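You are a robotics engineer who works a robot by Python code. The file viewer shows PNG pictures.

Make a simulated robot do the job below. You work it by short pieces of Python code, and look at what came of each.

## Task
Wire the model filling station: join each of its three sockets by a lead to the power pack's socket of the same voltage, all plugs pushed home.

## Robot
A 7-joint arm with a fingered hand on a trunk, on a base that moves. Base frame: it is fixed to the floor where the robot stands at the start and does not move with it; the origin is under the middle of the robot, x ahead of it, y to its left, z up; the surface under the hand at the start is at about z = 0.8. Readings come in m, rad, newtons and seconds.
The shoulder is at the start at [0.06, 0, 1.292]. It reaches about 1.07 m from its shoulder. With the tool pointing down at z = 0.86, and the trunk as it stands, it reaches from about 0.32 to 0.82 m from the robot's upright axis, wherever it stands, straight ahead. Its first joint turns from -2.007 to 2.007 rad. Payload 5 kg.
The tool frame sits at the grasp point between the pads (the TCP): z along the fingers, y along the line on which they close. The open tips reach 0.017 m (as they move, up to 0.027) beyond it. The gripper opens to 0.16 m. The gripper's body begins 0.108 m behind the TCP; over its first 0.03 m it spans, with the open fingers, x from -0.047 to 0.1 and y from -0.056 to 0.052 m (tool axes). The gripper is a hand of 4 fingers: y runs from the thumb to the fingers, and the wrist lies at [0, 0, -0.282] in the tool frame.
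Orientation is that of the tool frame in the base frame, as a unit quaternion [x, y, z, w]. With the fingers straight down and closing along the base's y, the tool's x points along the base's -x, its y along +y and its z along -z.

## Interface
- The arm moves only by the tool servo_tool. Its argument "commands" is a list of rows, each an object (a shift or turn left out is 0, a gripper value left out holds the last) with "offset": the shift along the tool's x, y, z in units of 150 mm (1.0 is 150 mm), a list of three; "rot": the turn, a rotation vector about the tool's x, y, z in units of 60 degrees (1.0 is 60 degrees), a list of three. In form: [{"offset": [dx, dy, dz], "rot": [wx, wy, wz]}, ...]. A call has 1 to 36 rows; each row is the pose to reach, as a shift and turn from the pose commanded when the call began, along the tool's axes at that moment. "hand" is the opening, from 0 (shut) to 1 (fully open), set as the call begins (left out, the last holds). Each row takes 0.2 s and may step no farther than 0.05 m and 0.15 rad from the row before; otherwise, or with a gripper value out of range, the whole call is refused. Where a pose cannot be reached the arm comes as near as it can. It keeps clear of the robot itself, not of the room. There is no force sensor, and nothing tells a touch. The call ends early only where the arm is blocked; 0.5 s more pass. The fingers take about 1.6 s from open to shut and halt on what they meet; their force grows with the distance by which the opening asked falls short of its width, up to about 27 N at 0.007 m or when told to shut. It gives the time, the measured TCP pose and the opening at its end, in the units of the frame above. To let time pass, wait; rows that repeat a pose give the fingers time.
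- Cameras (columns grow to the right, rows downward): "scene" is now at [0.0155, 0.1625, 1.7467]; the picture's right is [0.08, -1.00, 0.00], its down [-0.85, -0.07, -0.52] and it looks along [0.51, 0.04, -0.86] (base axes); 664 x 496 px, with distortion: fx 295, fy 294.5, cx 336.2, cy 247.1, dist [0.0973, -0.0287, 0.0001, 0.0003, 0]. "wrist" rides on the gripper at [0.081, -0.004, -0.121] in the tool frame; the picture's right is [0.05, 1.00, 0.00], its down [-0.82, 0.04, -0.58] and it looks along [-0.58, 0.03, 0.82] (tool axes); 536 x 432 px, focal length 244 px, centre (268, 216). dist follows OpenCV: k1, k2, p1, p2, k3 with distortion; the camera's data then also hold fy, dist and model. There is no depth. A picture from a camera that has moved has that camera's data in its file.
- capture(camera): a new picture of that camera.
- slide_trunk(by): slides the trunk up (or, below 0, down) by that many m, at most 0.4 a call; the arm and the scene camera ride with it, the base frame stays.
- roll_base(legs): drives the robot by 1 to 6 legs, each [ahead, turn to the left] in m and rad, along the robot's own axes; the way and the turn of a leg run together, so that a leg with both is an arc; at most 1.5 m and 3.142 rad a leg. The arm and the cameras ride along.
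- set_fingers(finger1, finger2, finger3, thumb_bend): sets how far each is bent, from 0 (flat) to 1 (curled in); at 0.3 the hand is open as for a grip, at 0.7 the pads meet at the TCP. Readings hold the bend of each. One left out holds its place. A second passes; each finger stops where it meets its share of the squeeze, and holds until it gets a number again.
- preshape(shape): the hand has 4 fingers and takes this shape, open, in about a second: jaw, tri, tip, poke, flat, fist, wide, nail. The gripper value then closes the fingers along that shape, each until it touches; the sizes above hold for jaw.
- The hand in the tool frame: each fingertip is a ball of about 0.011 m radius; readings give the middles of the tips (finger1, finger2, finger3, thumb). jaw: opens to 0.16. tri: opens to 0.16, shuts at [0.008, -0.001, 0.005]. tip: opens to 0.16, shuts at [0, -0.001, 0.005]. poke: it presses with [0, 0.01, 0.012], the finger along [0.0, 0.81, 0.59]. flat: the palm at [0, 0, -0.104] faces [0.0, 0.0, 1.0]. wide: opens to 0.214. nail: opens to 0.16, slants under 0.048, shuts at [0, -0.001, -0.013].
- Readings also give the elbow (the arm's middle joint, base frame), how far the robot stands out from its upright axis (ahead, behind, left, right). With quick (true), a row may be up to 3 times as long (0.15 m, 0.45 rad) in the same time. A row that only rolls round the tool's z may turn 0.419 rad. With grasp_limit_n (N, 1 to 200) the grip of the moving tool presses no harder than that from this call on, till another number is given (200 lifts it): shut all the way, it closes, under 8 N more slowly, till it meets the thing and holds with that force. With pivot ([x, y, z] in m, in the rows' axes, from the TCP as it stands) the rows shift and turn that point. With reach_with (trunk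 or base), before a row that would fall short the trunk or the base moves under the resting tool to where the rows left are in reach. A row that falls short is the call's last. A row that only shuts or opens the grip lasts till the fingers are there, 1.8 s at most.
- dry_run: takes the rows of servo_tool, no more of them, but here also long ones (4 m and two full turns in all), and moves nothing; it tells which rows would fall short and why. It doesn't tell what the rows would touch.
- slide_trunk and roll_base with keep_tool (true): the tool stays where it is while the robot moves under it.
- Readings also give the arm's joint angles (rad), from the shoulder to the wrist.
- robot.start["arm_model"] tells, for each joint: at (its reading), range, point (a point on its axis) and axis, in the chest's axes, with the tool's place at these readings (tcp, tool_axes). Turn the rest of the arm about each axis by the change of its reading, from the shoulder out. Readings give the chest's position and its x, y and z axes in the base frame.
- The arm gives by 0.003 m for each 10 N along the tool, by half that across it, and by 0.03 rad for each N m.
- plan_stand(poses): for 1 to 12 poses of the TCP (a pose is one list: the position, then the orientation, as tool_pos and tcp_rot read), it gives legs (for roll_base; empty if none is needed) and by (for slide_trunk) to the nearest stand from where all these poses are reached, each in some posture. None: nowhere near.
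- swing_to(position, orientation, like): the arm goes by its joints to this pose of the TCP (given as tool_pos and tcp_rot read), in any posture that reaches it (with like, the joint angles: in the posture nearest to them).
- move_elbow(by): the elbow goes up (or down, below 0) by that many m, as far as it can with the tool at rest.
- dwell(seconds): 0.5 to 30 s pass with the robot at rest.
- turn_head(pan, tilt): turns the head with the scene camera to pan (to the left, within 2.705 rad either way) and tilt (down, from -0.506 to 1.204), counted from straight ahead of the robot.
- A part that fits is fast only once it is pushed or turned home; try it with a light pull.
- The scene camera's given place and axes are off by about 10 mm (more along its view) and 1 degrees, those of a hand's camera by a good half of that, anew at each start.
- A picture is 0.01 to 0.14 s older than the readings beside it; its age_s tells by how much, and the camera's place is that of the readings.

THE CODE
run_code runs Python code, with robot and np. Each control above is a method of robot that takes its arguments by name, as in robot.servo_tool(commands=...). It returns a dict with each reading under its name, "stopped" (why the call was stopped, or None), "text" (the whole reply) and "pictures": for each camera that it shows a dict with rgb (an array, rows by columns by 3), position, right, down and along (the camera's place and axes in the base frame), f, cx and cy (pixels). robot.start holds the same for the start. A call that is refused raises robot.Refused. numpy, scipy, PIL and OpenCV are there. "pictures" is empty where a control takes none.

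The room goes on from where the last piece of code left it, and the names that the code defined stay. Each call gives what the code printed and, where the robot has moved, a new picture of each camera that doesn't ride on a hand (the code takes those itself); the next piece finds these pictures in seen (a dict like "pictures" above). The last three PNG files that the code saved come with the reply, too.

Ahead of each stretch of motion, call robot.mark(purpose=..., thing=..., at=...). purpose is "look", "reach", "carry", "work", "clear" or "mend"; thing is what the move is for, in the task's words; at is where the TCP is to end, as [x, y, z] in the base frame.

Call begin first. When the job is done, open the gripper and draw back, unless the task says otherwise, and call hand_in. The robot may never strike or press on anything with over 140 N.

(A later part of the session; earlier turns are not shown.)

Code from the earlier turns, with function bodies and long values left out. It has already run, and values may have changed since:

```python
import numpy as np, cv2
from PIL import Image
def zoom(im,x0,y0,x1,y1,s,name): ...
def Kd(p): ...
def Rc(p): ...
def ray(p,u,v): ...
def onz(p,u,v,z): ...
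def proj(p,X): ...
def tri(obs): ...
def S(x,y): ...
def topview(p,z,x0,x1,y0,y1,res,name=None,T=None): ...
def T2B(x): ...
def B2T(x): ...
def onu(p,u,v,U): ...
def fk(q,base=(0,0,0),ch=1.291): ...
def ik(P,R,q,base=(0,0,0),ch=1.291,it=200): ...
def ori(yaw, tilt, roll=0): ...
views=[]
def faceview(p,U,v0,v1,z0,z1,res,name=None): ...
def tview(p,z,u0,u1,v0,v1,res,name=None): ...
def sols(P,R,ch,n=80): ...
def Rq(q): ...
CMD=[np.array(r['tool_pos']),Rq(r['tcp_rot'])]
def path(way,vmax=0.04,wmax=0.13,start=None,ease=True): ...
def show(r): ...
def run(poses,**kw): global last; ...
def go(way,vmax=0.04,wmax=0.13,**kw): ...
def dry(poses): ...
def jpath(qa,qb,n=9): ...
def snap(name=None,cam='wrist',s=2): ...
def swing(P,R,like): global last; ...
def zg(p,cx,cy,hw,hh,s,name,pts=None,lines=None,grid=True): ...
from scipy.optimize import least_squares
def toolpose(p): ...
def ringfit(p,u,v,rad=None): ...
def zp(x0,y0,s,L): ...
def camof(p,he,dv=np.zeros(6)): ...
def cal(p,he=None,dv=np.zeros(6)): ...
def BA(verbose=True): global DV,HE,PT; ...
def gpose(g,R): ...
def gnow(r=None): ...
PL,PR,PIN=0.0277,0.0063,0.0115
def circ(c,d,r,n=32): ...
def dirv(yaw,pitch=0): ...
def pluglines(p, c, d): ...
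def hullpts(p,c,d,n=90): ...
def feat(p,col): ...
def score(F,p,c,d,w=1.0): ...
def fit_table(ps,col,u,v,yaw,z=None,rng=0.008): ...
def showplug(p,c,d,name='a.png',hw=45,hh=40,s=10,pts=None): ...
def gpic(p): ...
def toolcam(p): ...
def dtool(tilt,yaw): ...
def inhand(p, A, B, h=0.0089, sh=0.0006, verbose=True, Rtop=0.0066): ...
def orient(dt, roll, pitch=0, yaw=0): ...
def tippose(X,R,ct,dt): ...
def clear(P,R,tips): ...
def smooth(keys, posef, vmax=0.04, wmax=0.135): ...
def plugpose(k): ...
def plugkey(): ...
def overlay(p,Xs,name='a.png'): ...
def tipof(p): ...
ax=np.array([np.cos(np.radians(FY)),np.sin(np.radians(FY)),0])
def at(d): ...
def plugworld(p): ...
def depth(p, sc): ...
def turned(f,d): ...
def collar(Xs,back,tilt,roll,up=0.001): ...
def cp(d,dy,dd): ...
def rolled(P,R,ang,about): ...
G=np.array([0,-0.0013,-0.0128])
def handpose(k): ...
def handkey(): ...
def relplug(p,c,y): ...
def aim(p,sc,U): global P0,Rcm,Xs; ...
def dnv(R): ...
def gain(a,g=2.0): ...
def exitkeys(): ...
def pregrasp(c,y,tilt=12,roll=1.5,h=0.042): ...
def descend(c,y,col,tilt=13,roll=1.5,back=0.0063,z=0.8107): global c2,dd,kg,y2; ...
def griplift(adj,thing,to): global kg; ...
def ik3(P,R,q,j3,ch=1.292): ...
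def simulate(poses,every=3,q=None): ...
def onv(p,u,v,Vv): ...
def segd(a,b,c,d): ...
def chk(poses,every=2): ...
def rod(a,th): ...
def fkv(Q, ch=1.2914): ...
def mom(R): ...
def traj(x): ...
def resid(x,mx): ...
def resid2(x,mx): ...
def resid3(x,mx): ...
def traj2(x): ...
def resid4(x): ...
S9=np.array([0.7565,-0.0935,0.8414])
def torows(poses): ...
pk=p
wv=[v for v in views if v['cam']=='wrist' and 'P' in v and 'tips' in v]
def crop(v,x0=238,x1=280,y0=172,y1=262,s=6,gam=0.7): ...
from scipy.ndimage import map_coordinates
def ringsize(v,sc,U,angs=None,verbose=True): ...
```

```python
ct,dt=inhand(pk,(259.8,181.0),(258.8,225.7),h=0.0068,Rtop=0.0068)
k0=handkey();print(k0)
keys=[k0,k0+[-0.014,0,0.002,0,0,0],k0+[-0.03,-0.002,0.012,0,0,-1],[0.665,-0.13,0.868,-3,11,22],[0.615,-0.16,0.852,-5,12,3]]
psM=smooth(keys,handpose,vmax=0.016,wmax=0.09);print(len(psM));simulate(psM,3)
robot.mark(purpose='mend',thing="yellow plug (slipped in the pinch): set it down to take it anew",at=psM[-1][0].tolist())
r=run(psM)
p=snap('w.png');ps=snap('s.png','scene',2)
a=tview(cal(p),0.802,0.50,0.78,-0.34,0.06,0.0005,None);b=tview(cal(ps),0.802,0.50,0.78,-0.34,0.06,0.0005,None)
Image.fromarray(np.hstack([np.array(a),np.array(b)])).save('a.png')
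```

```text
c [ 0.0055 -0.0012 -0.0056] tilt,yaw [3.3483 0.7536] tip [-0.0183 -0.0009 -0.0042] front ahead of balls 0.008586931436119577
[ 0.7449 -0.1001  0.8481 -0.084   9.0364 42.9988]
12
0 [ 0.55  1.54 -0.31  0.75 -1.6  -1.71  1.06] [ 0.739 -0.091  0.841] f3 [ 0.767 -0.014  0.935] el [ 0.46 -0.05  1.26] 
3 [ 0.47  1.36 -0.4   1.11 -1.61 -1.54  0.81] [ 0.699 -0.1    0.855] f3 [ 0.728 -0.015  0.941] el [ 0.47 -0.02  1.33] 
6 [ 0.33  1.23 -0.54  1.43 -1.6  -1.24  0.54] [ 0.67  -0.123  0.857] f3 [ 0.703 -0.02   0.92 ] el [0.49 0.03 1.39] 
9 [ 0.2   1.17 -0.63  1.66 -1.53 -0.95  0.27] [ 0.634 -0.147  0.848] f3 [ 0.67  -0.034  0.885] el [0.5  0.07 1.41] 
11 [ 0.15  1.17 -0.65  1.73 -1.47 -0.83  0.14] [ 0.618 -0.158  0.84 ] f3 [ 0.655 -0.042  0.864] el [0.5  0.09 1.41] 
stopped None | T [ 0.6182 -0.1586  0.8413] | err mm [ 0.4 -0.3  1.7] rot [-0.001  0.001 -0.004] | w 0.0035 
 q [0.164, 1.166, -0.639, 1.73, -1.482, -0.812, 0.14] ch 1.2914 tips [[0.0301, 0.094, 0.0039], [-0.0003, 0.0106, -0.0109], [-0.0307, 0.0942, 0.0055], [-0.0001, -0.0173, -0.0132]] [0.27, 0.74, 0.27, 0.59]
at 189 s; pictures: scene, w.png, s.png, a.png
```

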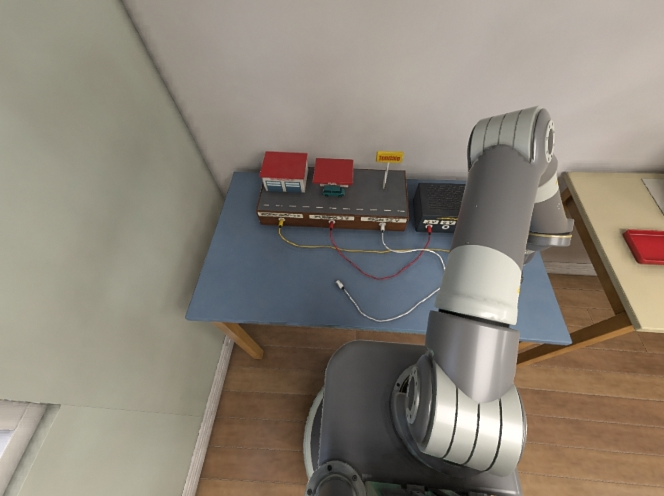

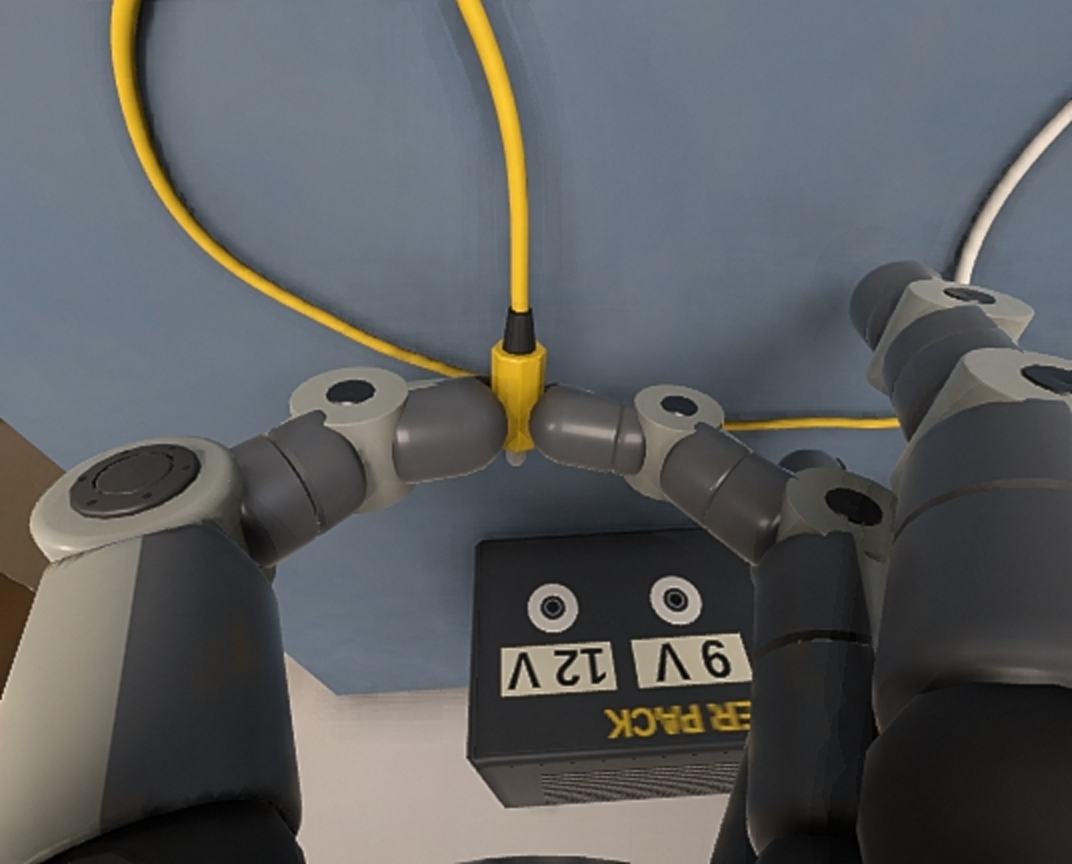

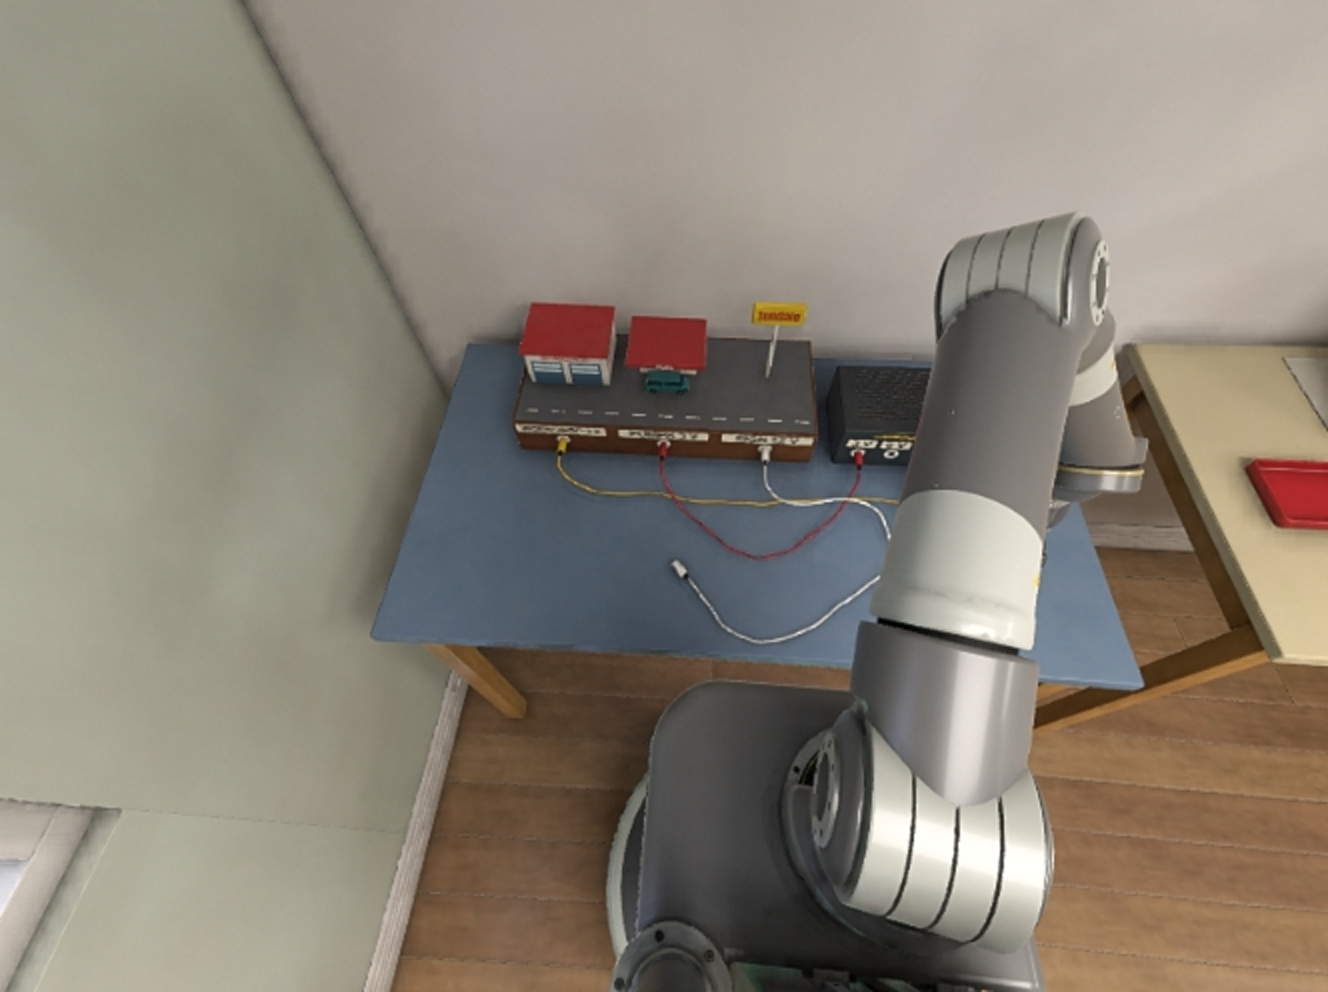

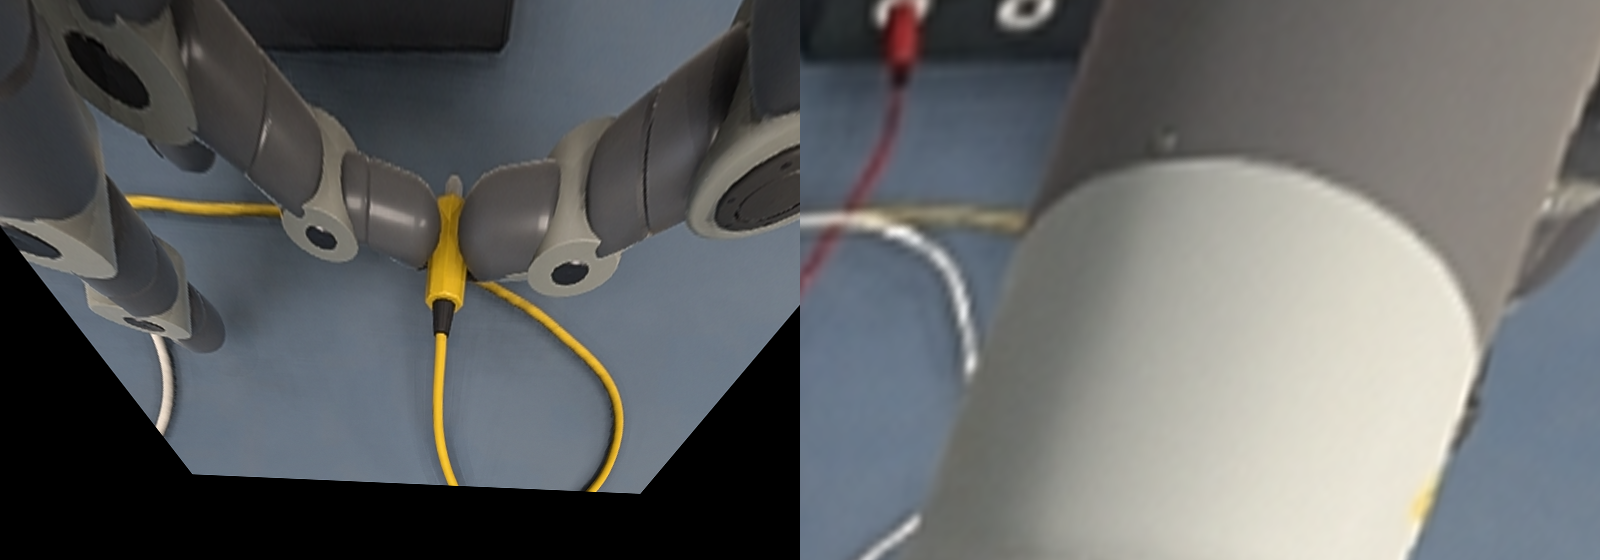

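```python
k0=handkey();kd=np.array([0.596,-0.160,0.8118,-5,9,1.5])
r=run(smooth([k0,kd+[0.003,0,0.014,0,0,0],kd],handpose,vmax=0.009))
r=run([tuple(CMD)]*2,hand=0.024/0.16)
p=snap('w.png');c,y,sc=fit_table([p],'yellow',0.592,-0.16,-5,z=0.805,rng=0.01);print(c,y,sc,gnow());relplug(p,c,y);showplug(p,T2B(c),dirv(y),'a.png',50,45,8);
```

```text
stopped None | T [ 0.5977 -0.1608  0.8066] | err mm [-0.5 -2.3  7.4] rot [ 0.044  0.005 -0.008] | w 0.003 
 q [0.187, 1.241, -0.63, 1.681, -1.52, -0.827, 0.19] ch 1.2914 tips [[0.0298, 0.1005, 0.0017], [-0.0003, 0.0106, -0.0109], [-0.0292, 0.0943, 0.0029], [-0.0001, -0.0173, -0.0132]] [0.23, 0.74, 0.27, 0.59]
stopped None | T [ 0.5991 -0.1585  0.8002] | err mm [1.  0.1 1. ] rot [-0.001  0.001  0.002] | w 0.0236 
 q [0.162, 1.246, -0.628, 1.705, -1.478, -0.77, 0.119] ch 1.2922 tips [[0.0301, 0.1219, -0.0132], [0.0004, 0.0227, -0.0112], [-0.029, 0.1228, -0.0134], [0.0003, -0.0241, -0.0146]] [0.02, 0.69, 0.03, 0.55]
[ 0.6012 -0.1533  0.805 ] 6.6530513427937095 42.01165771484375 [ 0.597  -0.1599  0.8128]
front ahead of balls 19.2 to the finger side 6.7 h 6.7
at 193 s; pictures: scene, w.png, a.png
```

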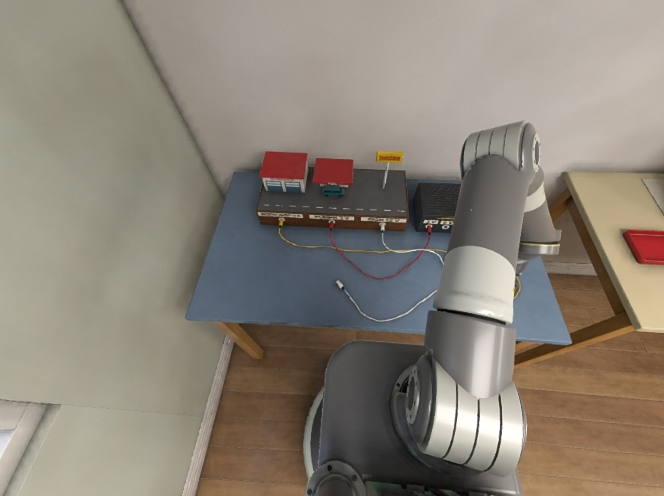

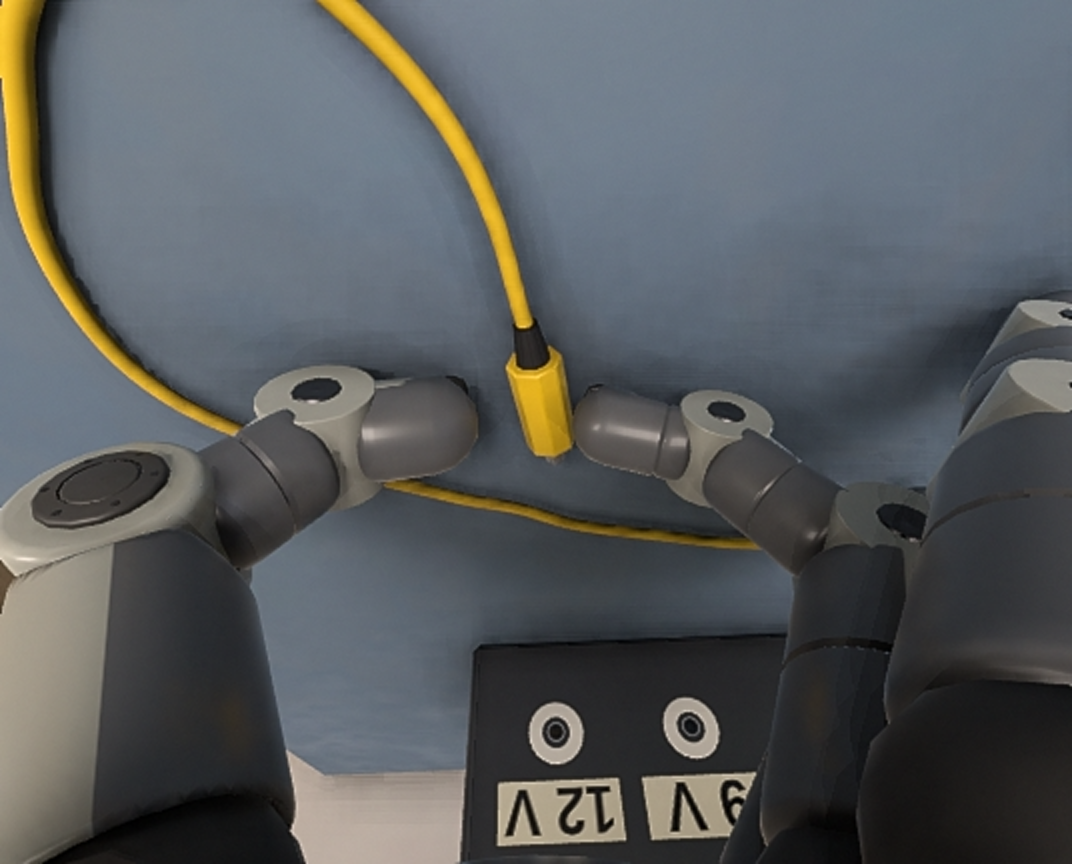

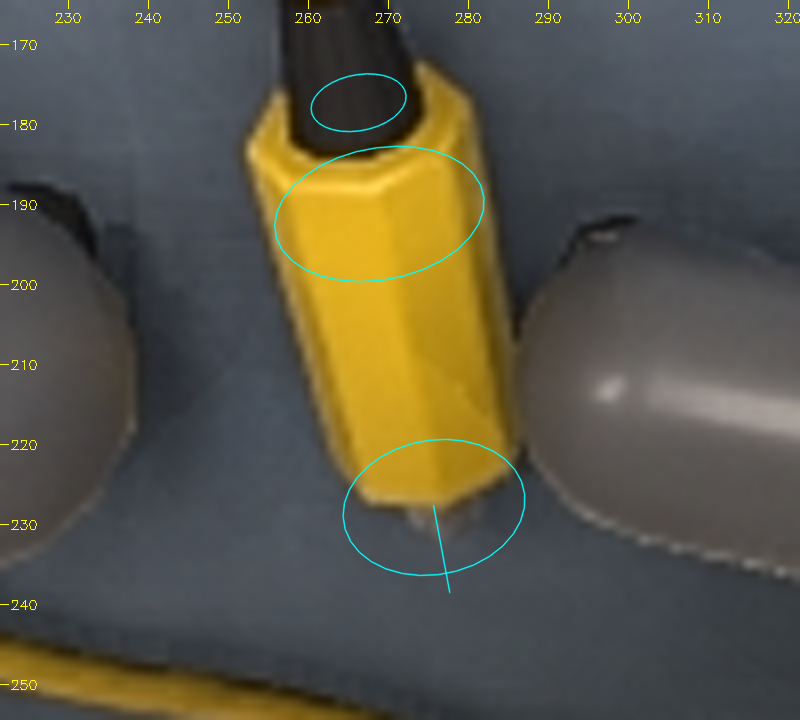

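```python
def fromAB(p,A,B,h):
    q=cal(p);M=B2T(q['TP']+q['TR']@G);z=M[2]-h
    def f(x):
        c=T2B([x[0],x[1],z]);d=dirv(x[2]);v=q['position']-c;up=v-d*(v@d);up/=np.linalg.norm(up)
        return (proj(q,np.array([c-d*PL/2+up*0.0066,c+d*PL/2+up*0.0066]))-np.array([A,B])).ravel()
    s=least_squares(f,[M[0],M[1],handkey()[3]],x_scale=[1e-3,1e-3,1]);print(s.x,s.fun.round(2),'M-g',M-gnow())
    return np.array([s.x[0],s.x[1],z])-(M-gnow())*[1,1,0],s.x[2]
c,y=fromAB(p,(265.8,188.6),(274.3,227.8),0.0078);print(c,y)
showplug(p,T2B(c),dirv(y),'b.png',50,45,8)
dd=B2T(dirv(y));kg=np.array([*(c-dd*0.0085)[:2],0.8107,y,15,2.0]);k0=handkey()
robot.mark(purpose='reach',thing='yellow plug, farther back on its body',at=handpose(kg)[0].tolist())
r=run([handpose(k0*(1-t)+kg*t+[0,0,dz,0,0,0]) for t,dz in ((0.25,0.0025),(0.6,0.004),(0.9,0.003),(1,0))])
p=snap('w.png');zg(p,259,215,45,45,8,'a.png');
```

```text
[ 0.5955 -0.1552  7.6035] [ 0.01  0.05 -0.01 -0.07] M-g [-0.0003 -0.0006 -0.0011]
[ 0.5958 -0.1545  0.8039] 7.603464441726751
stopped None | T [ 0.5916 -0.1526  0.8013] | err mm [1.2 0.9 2.9] rot [ 0.002 -0.001  0.001] | w 0.0242 
 q [0.246, 1.22, -0.572, 1.761, -1.321, -0.817, -0.297] ch 1.2923 tips [[0.0301, 0.123, -0.0133], [0.0004, 0.0227, -0.0112], [-0.0302, 0.124, -0.0152], [-0.0003, -0.0249, -0.0153]] [0.02, 0.69, 0.02, 0.54]
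at 194 s; pictures: scene, b.png, w.png, a.png
```

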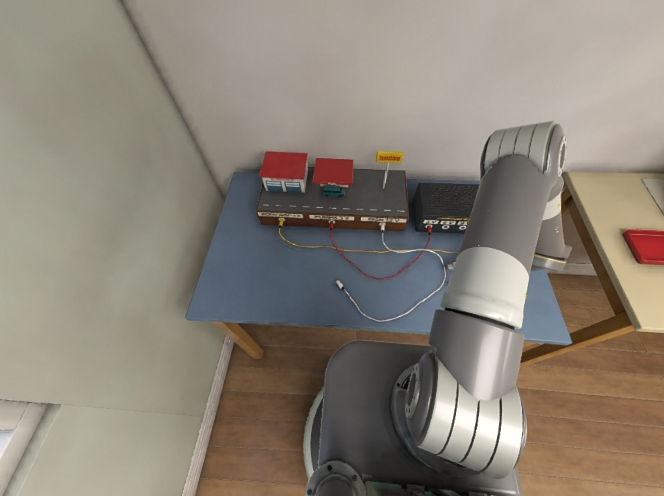

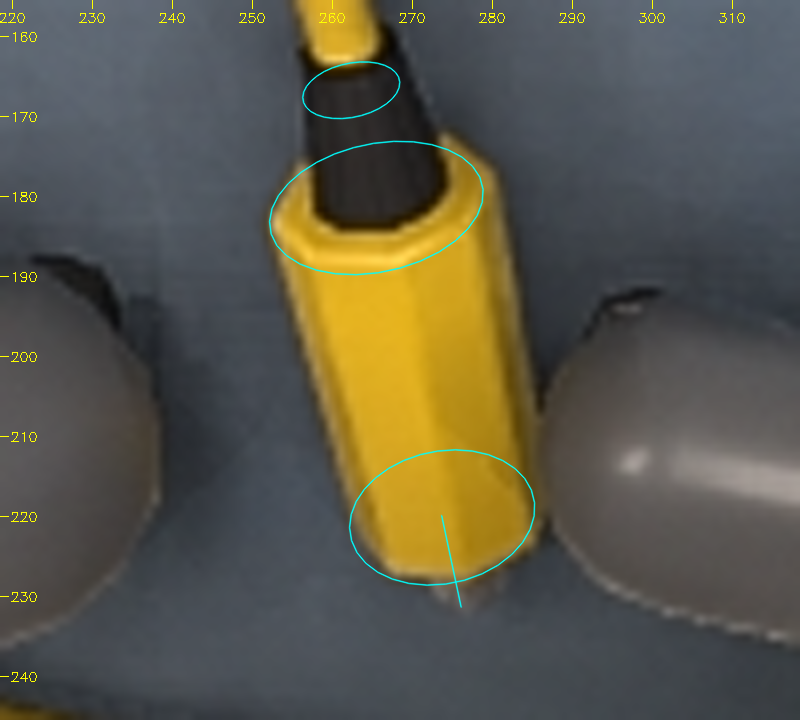

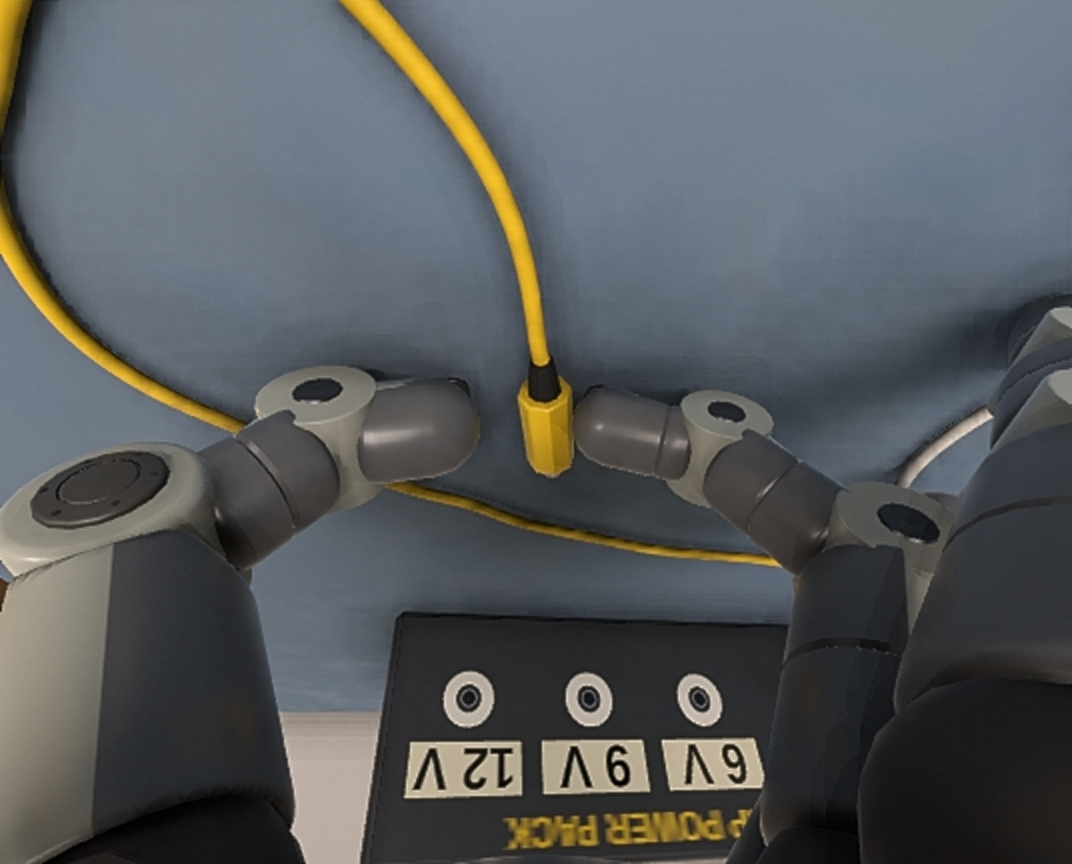

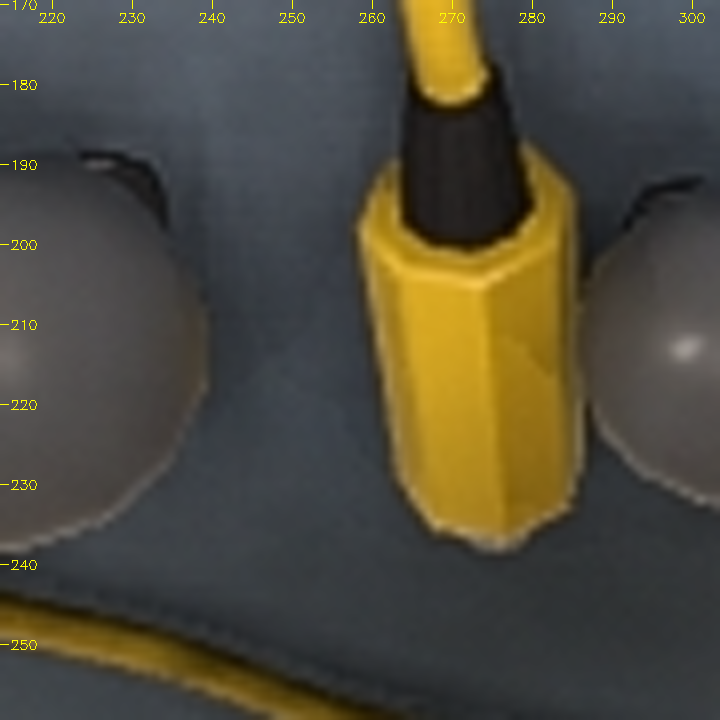

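```python
n_=np.array([-dd[1],dd[0]]);kg=kg+np.r_[n_*0.0035,0.0006,4,0,-0.3];dd=B2T(dirv(kg[3]))
p=griplift(0.0,"yellow lead's plug to the power pack's 9 V socket",S9-[0.03,0,0])
```

```text
stopped None | T [ 0.59   -0.1479  0.8004] | err mm [0.1 2.  2. ] rot [0.009 0.003 0.002] | w 0.0076 
 q [0.244, 1.222, -0.576, 1.758, -1.335, -0.838, -0.342] ch 1.2922 tips [[0.0296, 0.1209, -0.0121], [0.0002, 0.0119, -0.0113], [-0.0305, 0.1137, -0.0065], [0.0, -0.0184, -0.0148]] [0.05, 0.74, 0.12, 0.58]
stopped None | T [ 0.589  -0.1504  0.8265] | err mm [-0.9 -0.5  0.1] rot [-0.002 -0.     0.   ] | w 0.0063 
 q [0.225, 1.162, -0.599, 1.803, -1.361, -0.841, -0.328] ch 1.2922 tips [[0.0294, 0.0996, 0.002], [-0.0001, 0.0132, -0.0108], [-0.0294, 0.1006, 0.0015], [0.0004, -0.0183, -0.0143]] [0.22, 0.73, 0.22, 0.58]
at 197 s; pictures: scene, w.png, a.png
```

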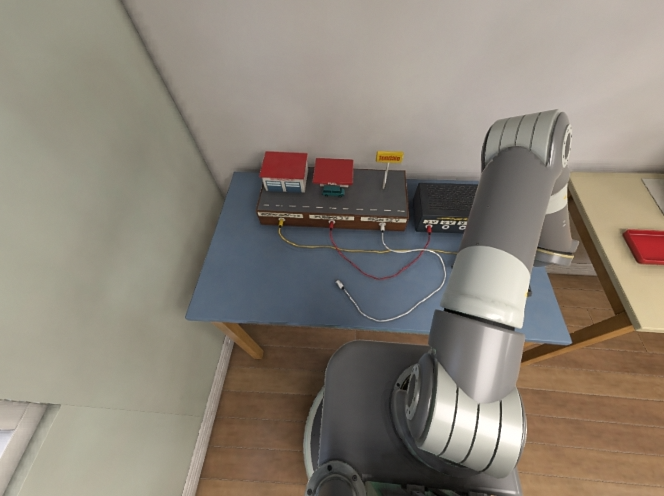

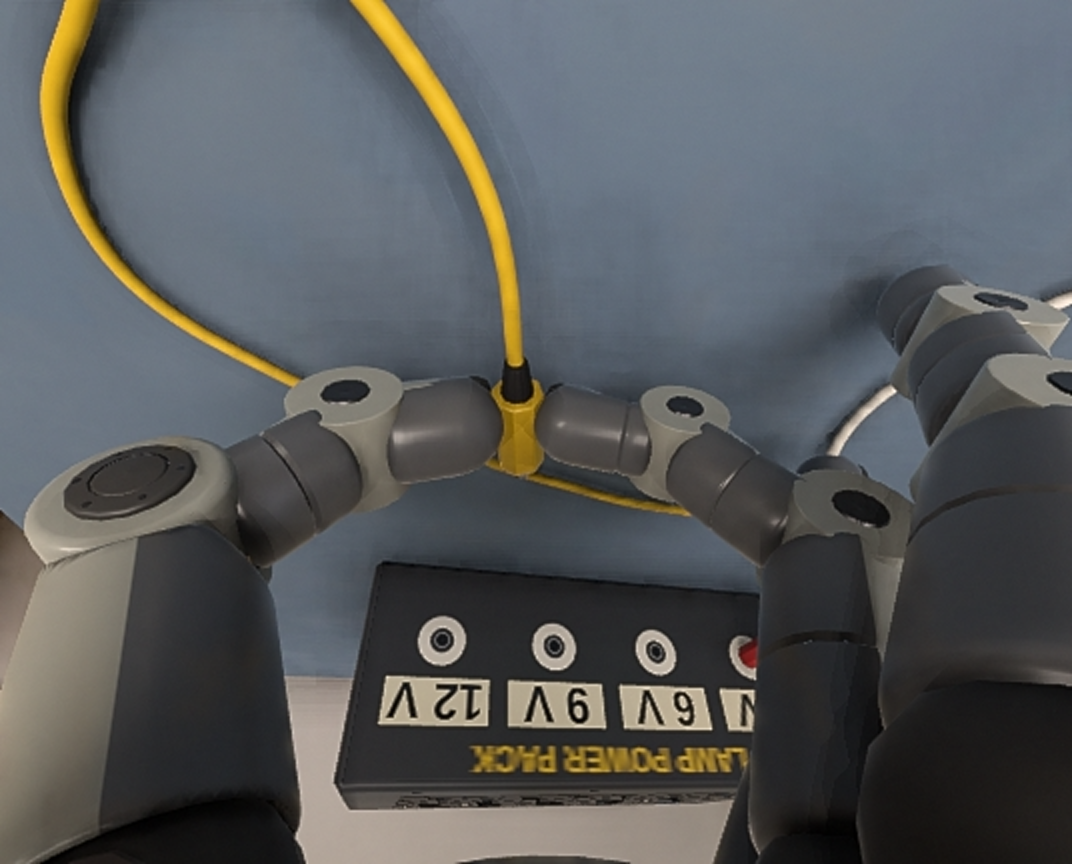

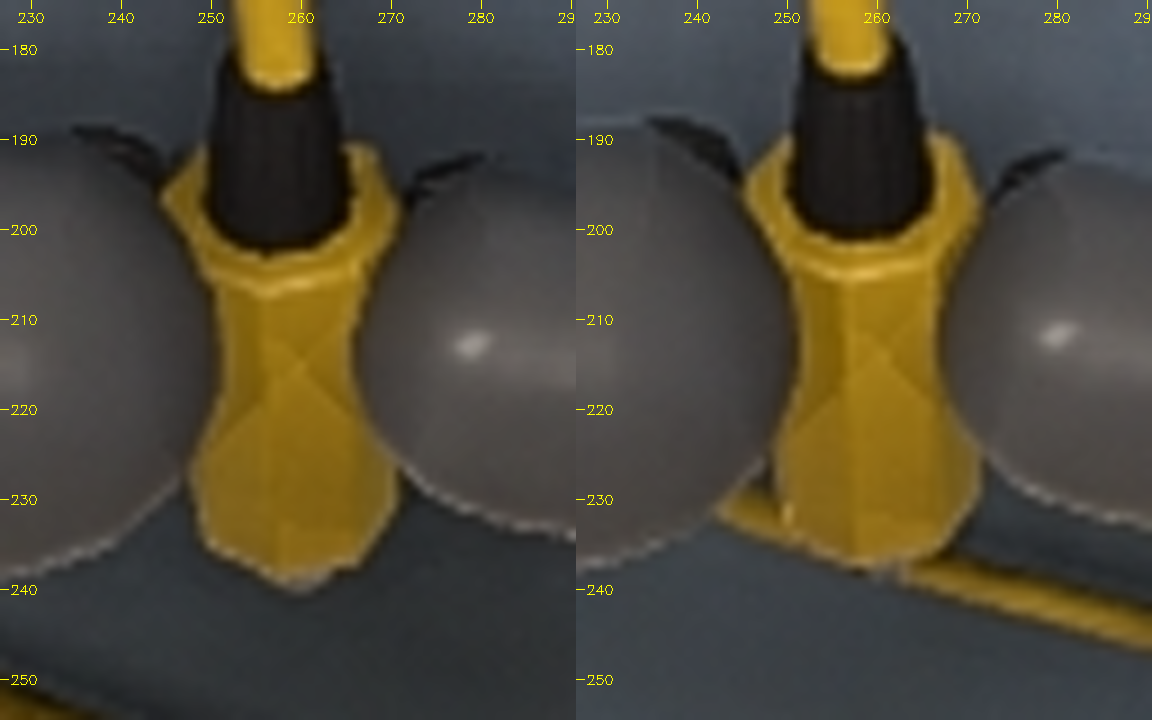

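```python
k0=handkey()
keys=[k0,[0.63,-0.128,0.862,5,14,16],[0.675,-0.106,0.867,0,13,34],[0.705,-0.100,0.863,-1,12,42]]
psY=smooth(keys,handpose,vmax=0.022,wmax=0.11);print(len(psY));q1=simulate(psY,4)
r=run(psY,grasp_limit_n=200)
p=snap('w.png');zg(p,256,222,40,45,10,'a.png');
```

```text
8
0 [ 0.23  1.16 -0.6   1.77 -1.43 -0.88 -0.2 ] [ 0.598 -0.144  0.833] f3 [ 0.603 -0.023  0.861] el [0.49 0.06 1.42] 
4 [ 0.39  1.23 -0.47  1.43 -1.6  -1.29  0.47] [ 0.661 -0.106  0.856] f3 [ 0.685 -0.007  0.928] el [0.48 0.01 1.39] 
7 [ 0.53  1.39 -0.32  1.07 -1.6  -1.57  0.83] [ 0.708 -0.091  0.855] f3 [ 0.736 -0.014  0.948] el [ 0.47 -0.04  1.32] 
stopped None | T [ 0.7082 -0.091   0.8549] | err mm [ 0.3 -0.3  0.3] rot [-0.001  0.003 -0.   ] | w 0.0046 
 q [0.534, 1.396, -0.323, 1.059, -1.6, -1.573, 0.84] ch 1.2922 tips [[0.0296, 0.0942, 0.0048], [0.0, 0.0127, -0.0106], [-0.0304, 0.0934, 0.0045], [0.0005, -0.0171, -0.0141]] [0.28, 0.74, 0.28, 0.59]
at 199 s; pictures: scene, w.png, a.png
```

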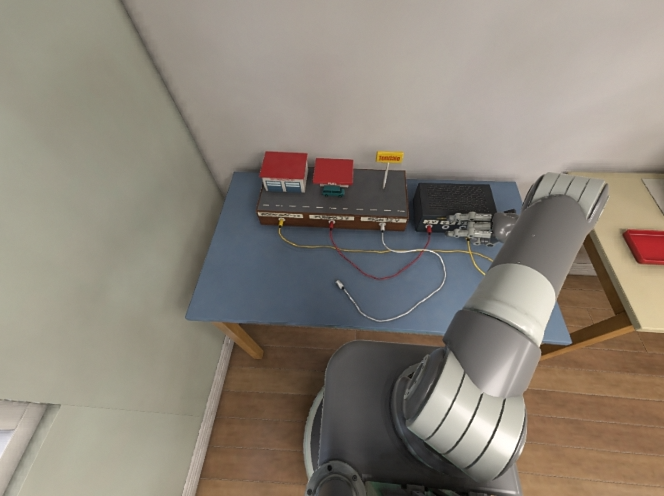

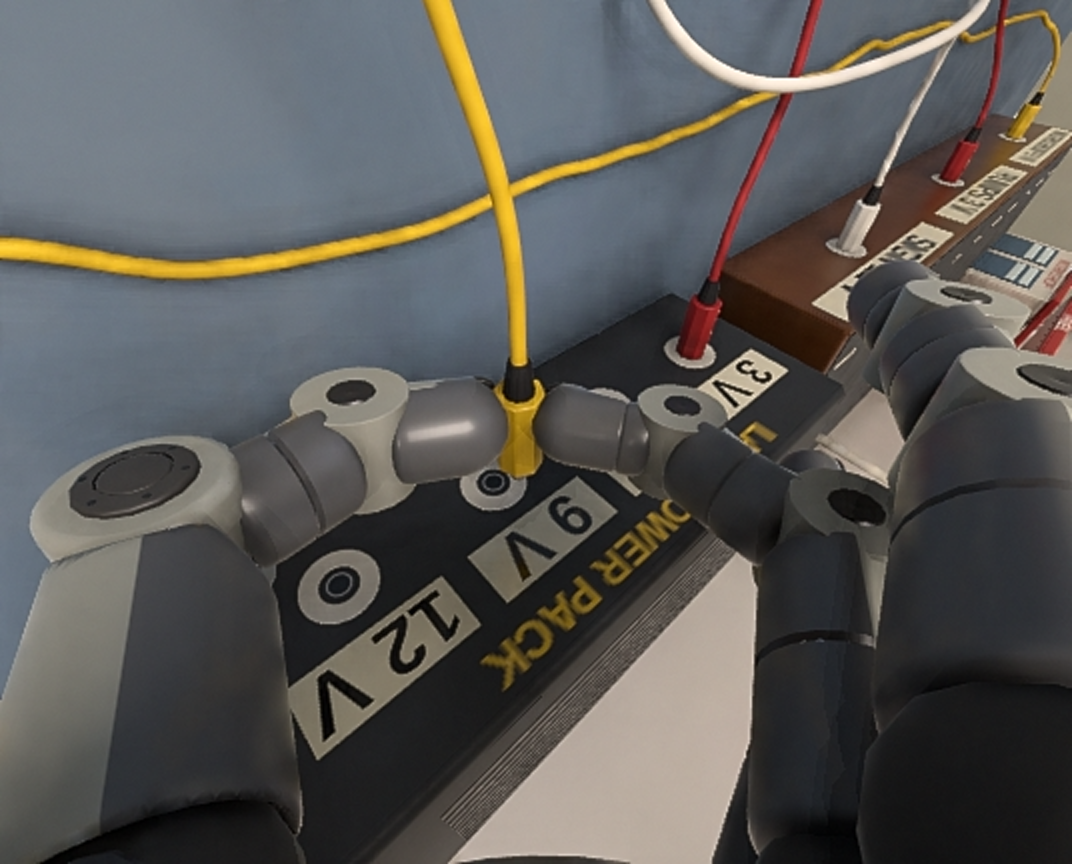

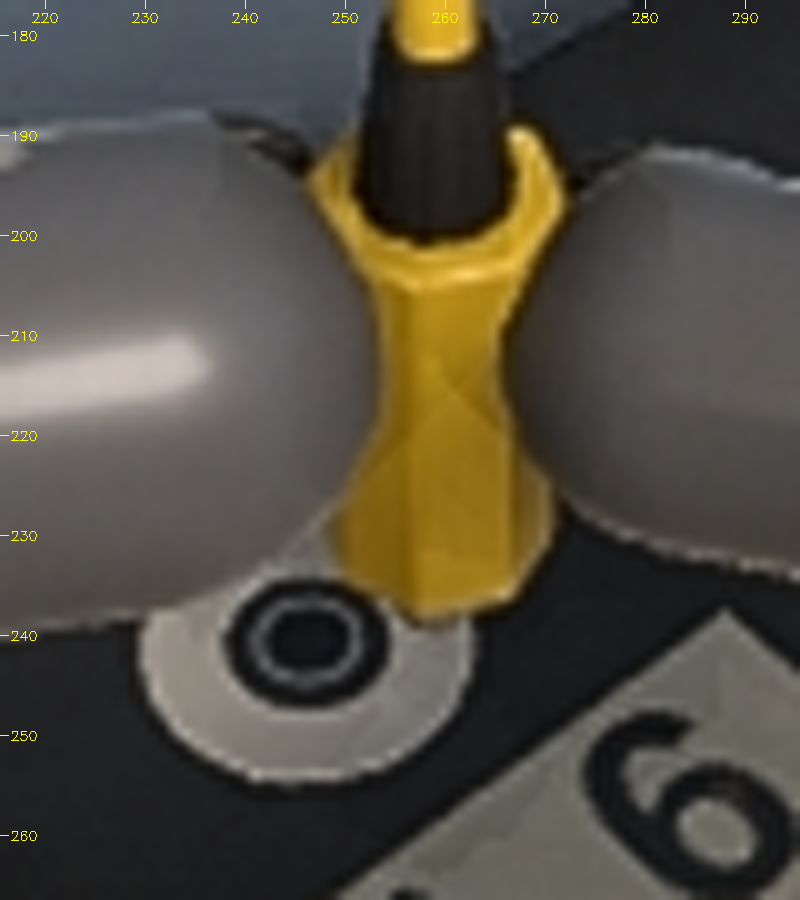

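```python
wv=[v for v in views if v['cam']=='wrist' and 'P' in v and 'tips' in v];print(len(wv))
def conew(v,yb):
    # width of the black relief along rows above the lowest point yb of its base
    out=[];R_=v['rgb'][:,:,0].astype(float)
    for y in range(int(round(yb))-9,int(round(yb))-3):
        row=R_[y,240:280];xc=12+np.argmin(np.convolve(row,np.ones(9)/9,'same')[12:28]);lo=np.median(row[xc-3:xc+4]);e=[]
        for sgn in (-1,1):
            seg=row[xc::sgn][:14] if sgn>0 else row[xc::-1][:14];hi=seg[8:12].max();th=(lo+hi)/2;k=np.where(seg>th)[0][0]
            e.append(xc+sgn*(k-1+(th-seg[k-1])/(seg[k]-seg[k-1])))
        out.append(e[1]-e[0])
    return np.round(out,2)
for i,yb in [(33,200.3),(34,199.8),(43,193.3),(44,192),(59,191),(60,191),(66,200),(69,197.2),(70,196.8),(71,196.2),(75,200.5),(len(wv)-1,201)]:
    print(i,conew(wv[i],yb))
```

```text
79
33 [15.55 15.61 16.35 15.81 15.82 15.9 ]
34 [15.45 15.67 16.43 15.86 16.   15.12]
43 [14.59 14.92 15.92 15.59 15.57 15.7 ]
44 [15.25 14.69 14.93 15.75 15.81 15.85]
59 [15.32 15.64 14.95 15.3  15.97 15.8 ]
60 [15.39 15.58 14.69 15.22 15.93 15.81]
66 [ 8.44  7.96  9.45 10.44 10.61 10.18]
69 [14.68 14.85 15.2  15.79 15.76 15.37]
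70 [15.35 15.64 15.91 15.96 15.91 15.7 ]
71 [15.11 15.74 14.71  9.43 16.04 15.95]
75 [3.46 3.2  2.69 2.82 2.95 4.57]
78 [15.03 15.75 15.99 15.94 15.78 15.34]
at 199 s; pictures: none, as the robot has not moved
```

```python
def crop2(v,x0=244,x1=274,y0=220,y1=250,s=14,gam=0.6,interp=cv2.INTER_NEAREST,circles=None):
    im=v['rgb'][y0:y1,x0:x1].astype(float);im=np.clip((im/255)**gam*330,0,255).astype(np.uint8)
    c=cv2.resize(im,None,fx=s,fy=s,interpolation=interp)
    for y in range((y0+4)//5*5,y1,5):cv2.putText(c,str(y),(1,int((y-y0+.5)*s)+4),0,0.35,(255,0,0),1)
    return c
ids=(60,61,44,70,71,72,73,34)
Image.fromarray(np.vstack([np.hstack([crop2(wv[i],y0=226 if i!=72 and i!=73 else 218,y1=256 if i!=72 and i!=73 else 248,interp=cv2.INTER_CUBIC) for i in ids[k:k+4]]) for k in (0,4)])).save('a.png')
for i,s9,s12 in ((69,(246,247.2),(169.8,298.1)),(70,(256.3,241.5),(170,300.2)),(71,(259.1,235.6),(169.4,294.7)),(72,(258.9,228),(163,288)),(78,(246.3,240.5),(169.5,293))):
    a=ringsize(wv[i],s9,0.7565);b=ringsize(wv[i],s12,0.7559);print(i,'spacing',np.linalg.norm(a[0]-b[0]))
```

```text
46 centre [ 0.7565 -0.0946  0.8418] px [246.06 247.18] R 12.095 rms 0.26 cam-face 0.1455
60 centre [ 0.7559 -0.1546  0.8421] px [169.76 298.13] R 12.047 rms 0.07 cam-face 0.1449
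69 spacing 0.05997069810433517
41 centre [ 0.7565 -0.0959  0.8417] px [256.3  241.56] R 11.994 rms 0.09 cam-face 0.1222
55 centre [ 0.7559 -0.1554  0.8419] px [169.98 300.21] R 11.906 rms 0.06 cam-face 0.1216
70 spacing 0.059429795045905356
32 centre [ 0.7565 -0.0944  0.8415] px [259.21 235.3 ] R 11.919 rms 0.09 cam-face 0.1150
54 centre [ 0.7559 -0.1539  0.8415] px [169.4  294.68] R 11.945 rms 0.05 cam-face 0.1144
71 spacing 0.05951194091159261
23 centre [ 0.7565 -0.0937  0.8401] px [258.81 227.  ] R 12.210 rms 0.07 cam-face 0.1061
34 centre [ 0.7559 -0.1537  0.8404] px [163.01 288.15] R 12.017 rms 0.07 cam-face 0.1055
72 spacing 0.06002533719758043
35 centre [ 0.7565 -0.0937  0.8404] px [246.32 240.85] R 12.015 rms 0.12 cam-face 0.1440
60 centre [ 0.7559 -0.1534  0.8406] px [169.3  291.98] R 12.030 rms 0.06 cam-face 0.1434
78 spacing 0.05970380778518512
at 199 s; pictures: a.png
```

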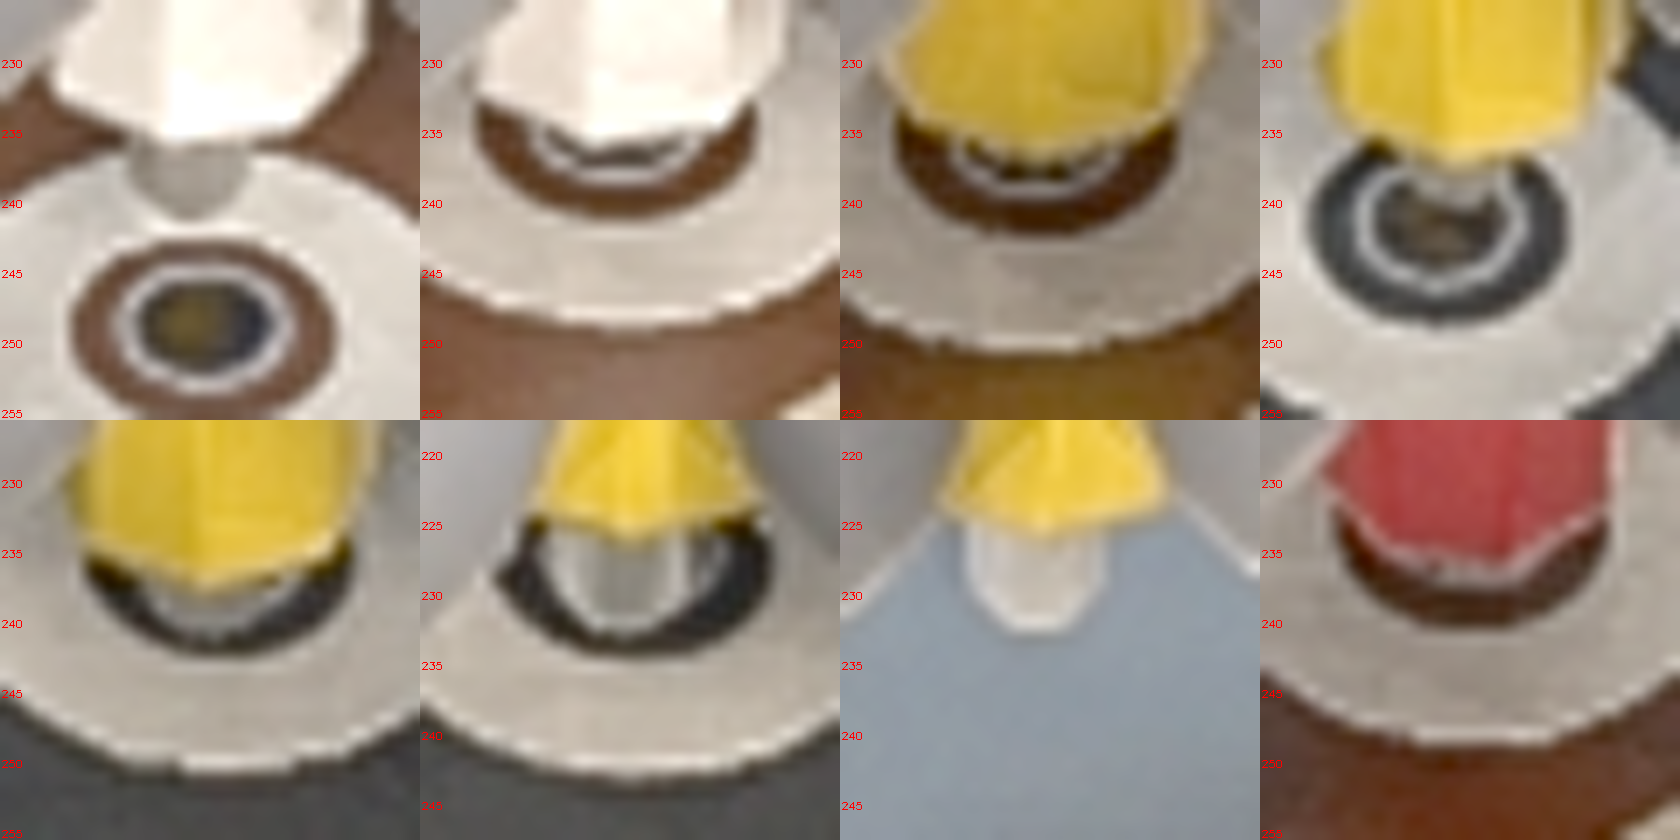

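```python
def frame(d,q,c):
    v=q['position']-c;up=v-d*(v@d);up/=np.linalg.norm(up);return up,np.cross(d,up)
def conepts(q,c,d,sh):
    rb,rt,Lc=sh;b=c-d*PL/2;up,sd=frame(d,q,b);P=[];N=[]
    for a in np.radians(np.linspace(-85,85,24)):
        e=up*np.cos(a)+sd*np.sin(a);P.append(b+e*rb);N.append(b+e*(rb+0.0005))
    for t in np.linspace(0.12,0.88,14):
        for sg in (-1,1):
            m=b-d*Lc*t;r_=rb+(rt-rb)*t;e=sd*sg*0.995-up*0.1;P.append(m+e*r_);N.append(m+e*(r_+0.0005))
    P=proj(q,np.array(P));N=proj(q,np.array(N))-P
    # true normals of the base arc in the picture
    tg=np.gradient(P[:24],axis=0);nn=np.c_[tg[:,1],-tg[:,0]];N[:24]=nn*np.sign((nn*N[:24]).sum(1))[:,None]
    return P,N/np.linalg.norm(N,axis=1)[:,None]
def edges(v,P,N):
    g=cv2.GaussianBlur(v['rgb'].astype(np.float32)@np.array([0.3,0.59,0.11],np.float32),(0,0),0.5);s=np.linspace(-2.4,2.4,49);out=[];w=[]
    for p_,n in zip(P,N):
        I=map_coordinates(g,[p_[1]+n[1]*s,p_[0]+n[0]*s],order=3,prefilter=False);D=np.gradient(I);k=np.argmax(D[8:-8])+8
        a,b=max(k-10,0),k+11;ww=np.maximum(D[a:b]-0.3*D[k],0);out.append(p_+n*(s[a:b]@ww/max(ww.sum(),1e-9)));w.append(min(1,max(D[k],0)/1.5))
    return np.array(out),np.array(w)
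def fitcone(v,A,B,sh,Rtop=0.0068,x=None):
    q=toolcam(v);m=(v['tips'][1]+v['tips'][3])/2
    c,d=inhand(v,A,B,h=0.0078,Rtop=Rtop,verbose=False);x=np.r_[c,np.degrees(np.arcsin(d[2])),np.degrees(np.arctan2(d[1],-d[0]))]
    for it in range(4):
        P,N=conepts(q,x[:3],dtool(x[3],x[4]),sh);E,w=edges(v,P,N)
        def f(z):
            c=z[:3];d=dtool(z[3],z[4]);up,_=frame(d,q,c);P,_=conepts(q,c,d,sh);P=P+z[5:7]
            ab=proj(q,np.array([c-d*PL/2+up*Rtop,c+d*PL/2+up*Rtop]))-np.array([A,B])
            return np.r_[((P-E)*N).sum(1)*w/0.2,ab.ravel()/0.2,z[5:7]/1.0]
        s=least_squares(f,np.r_[x[:5],0,0],x_scale=[1e-3]*3+[1]*4,loss='soft_l1');x=s.x
    c=x[:3];d=dtool(x[3],x[4]);w_=c-m;w_=w_-d*(w_@d)
    return c,d,np.hypot(w_[0],w_[2])*np.sign(w_[2]),x,np.std(s.fun[:52])*0.2,E
# readings of A and B in those pictures
Image.fromarray(np.hstack([zg(wv[i],259,212,20,42,8,None) for i in (42,43,45,33,78)])).save('a.png')
```

```text
at 199 s; pictures: a.png
```

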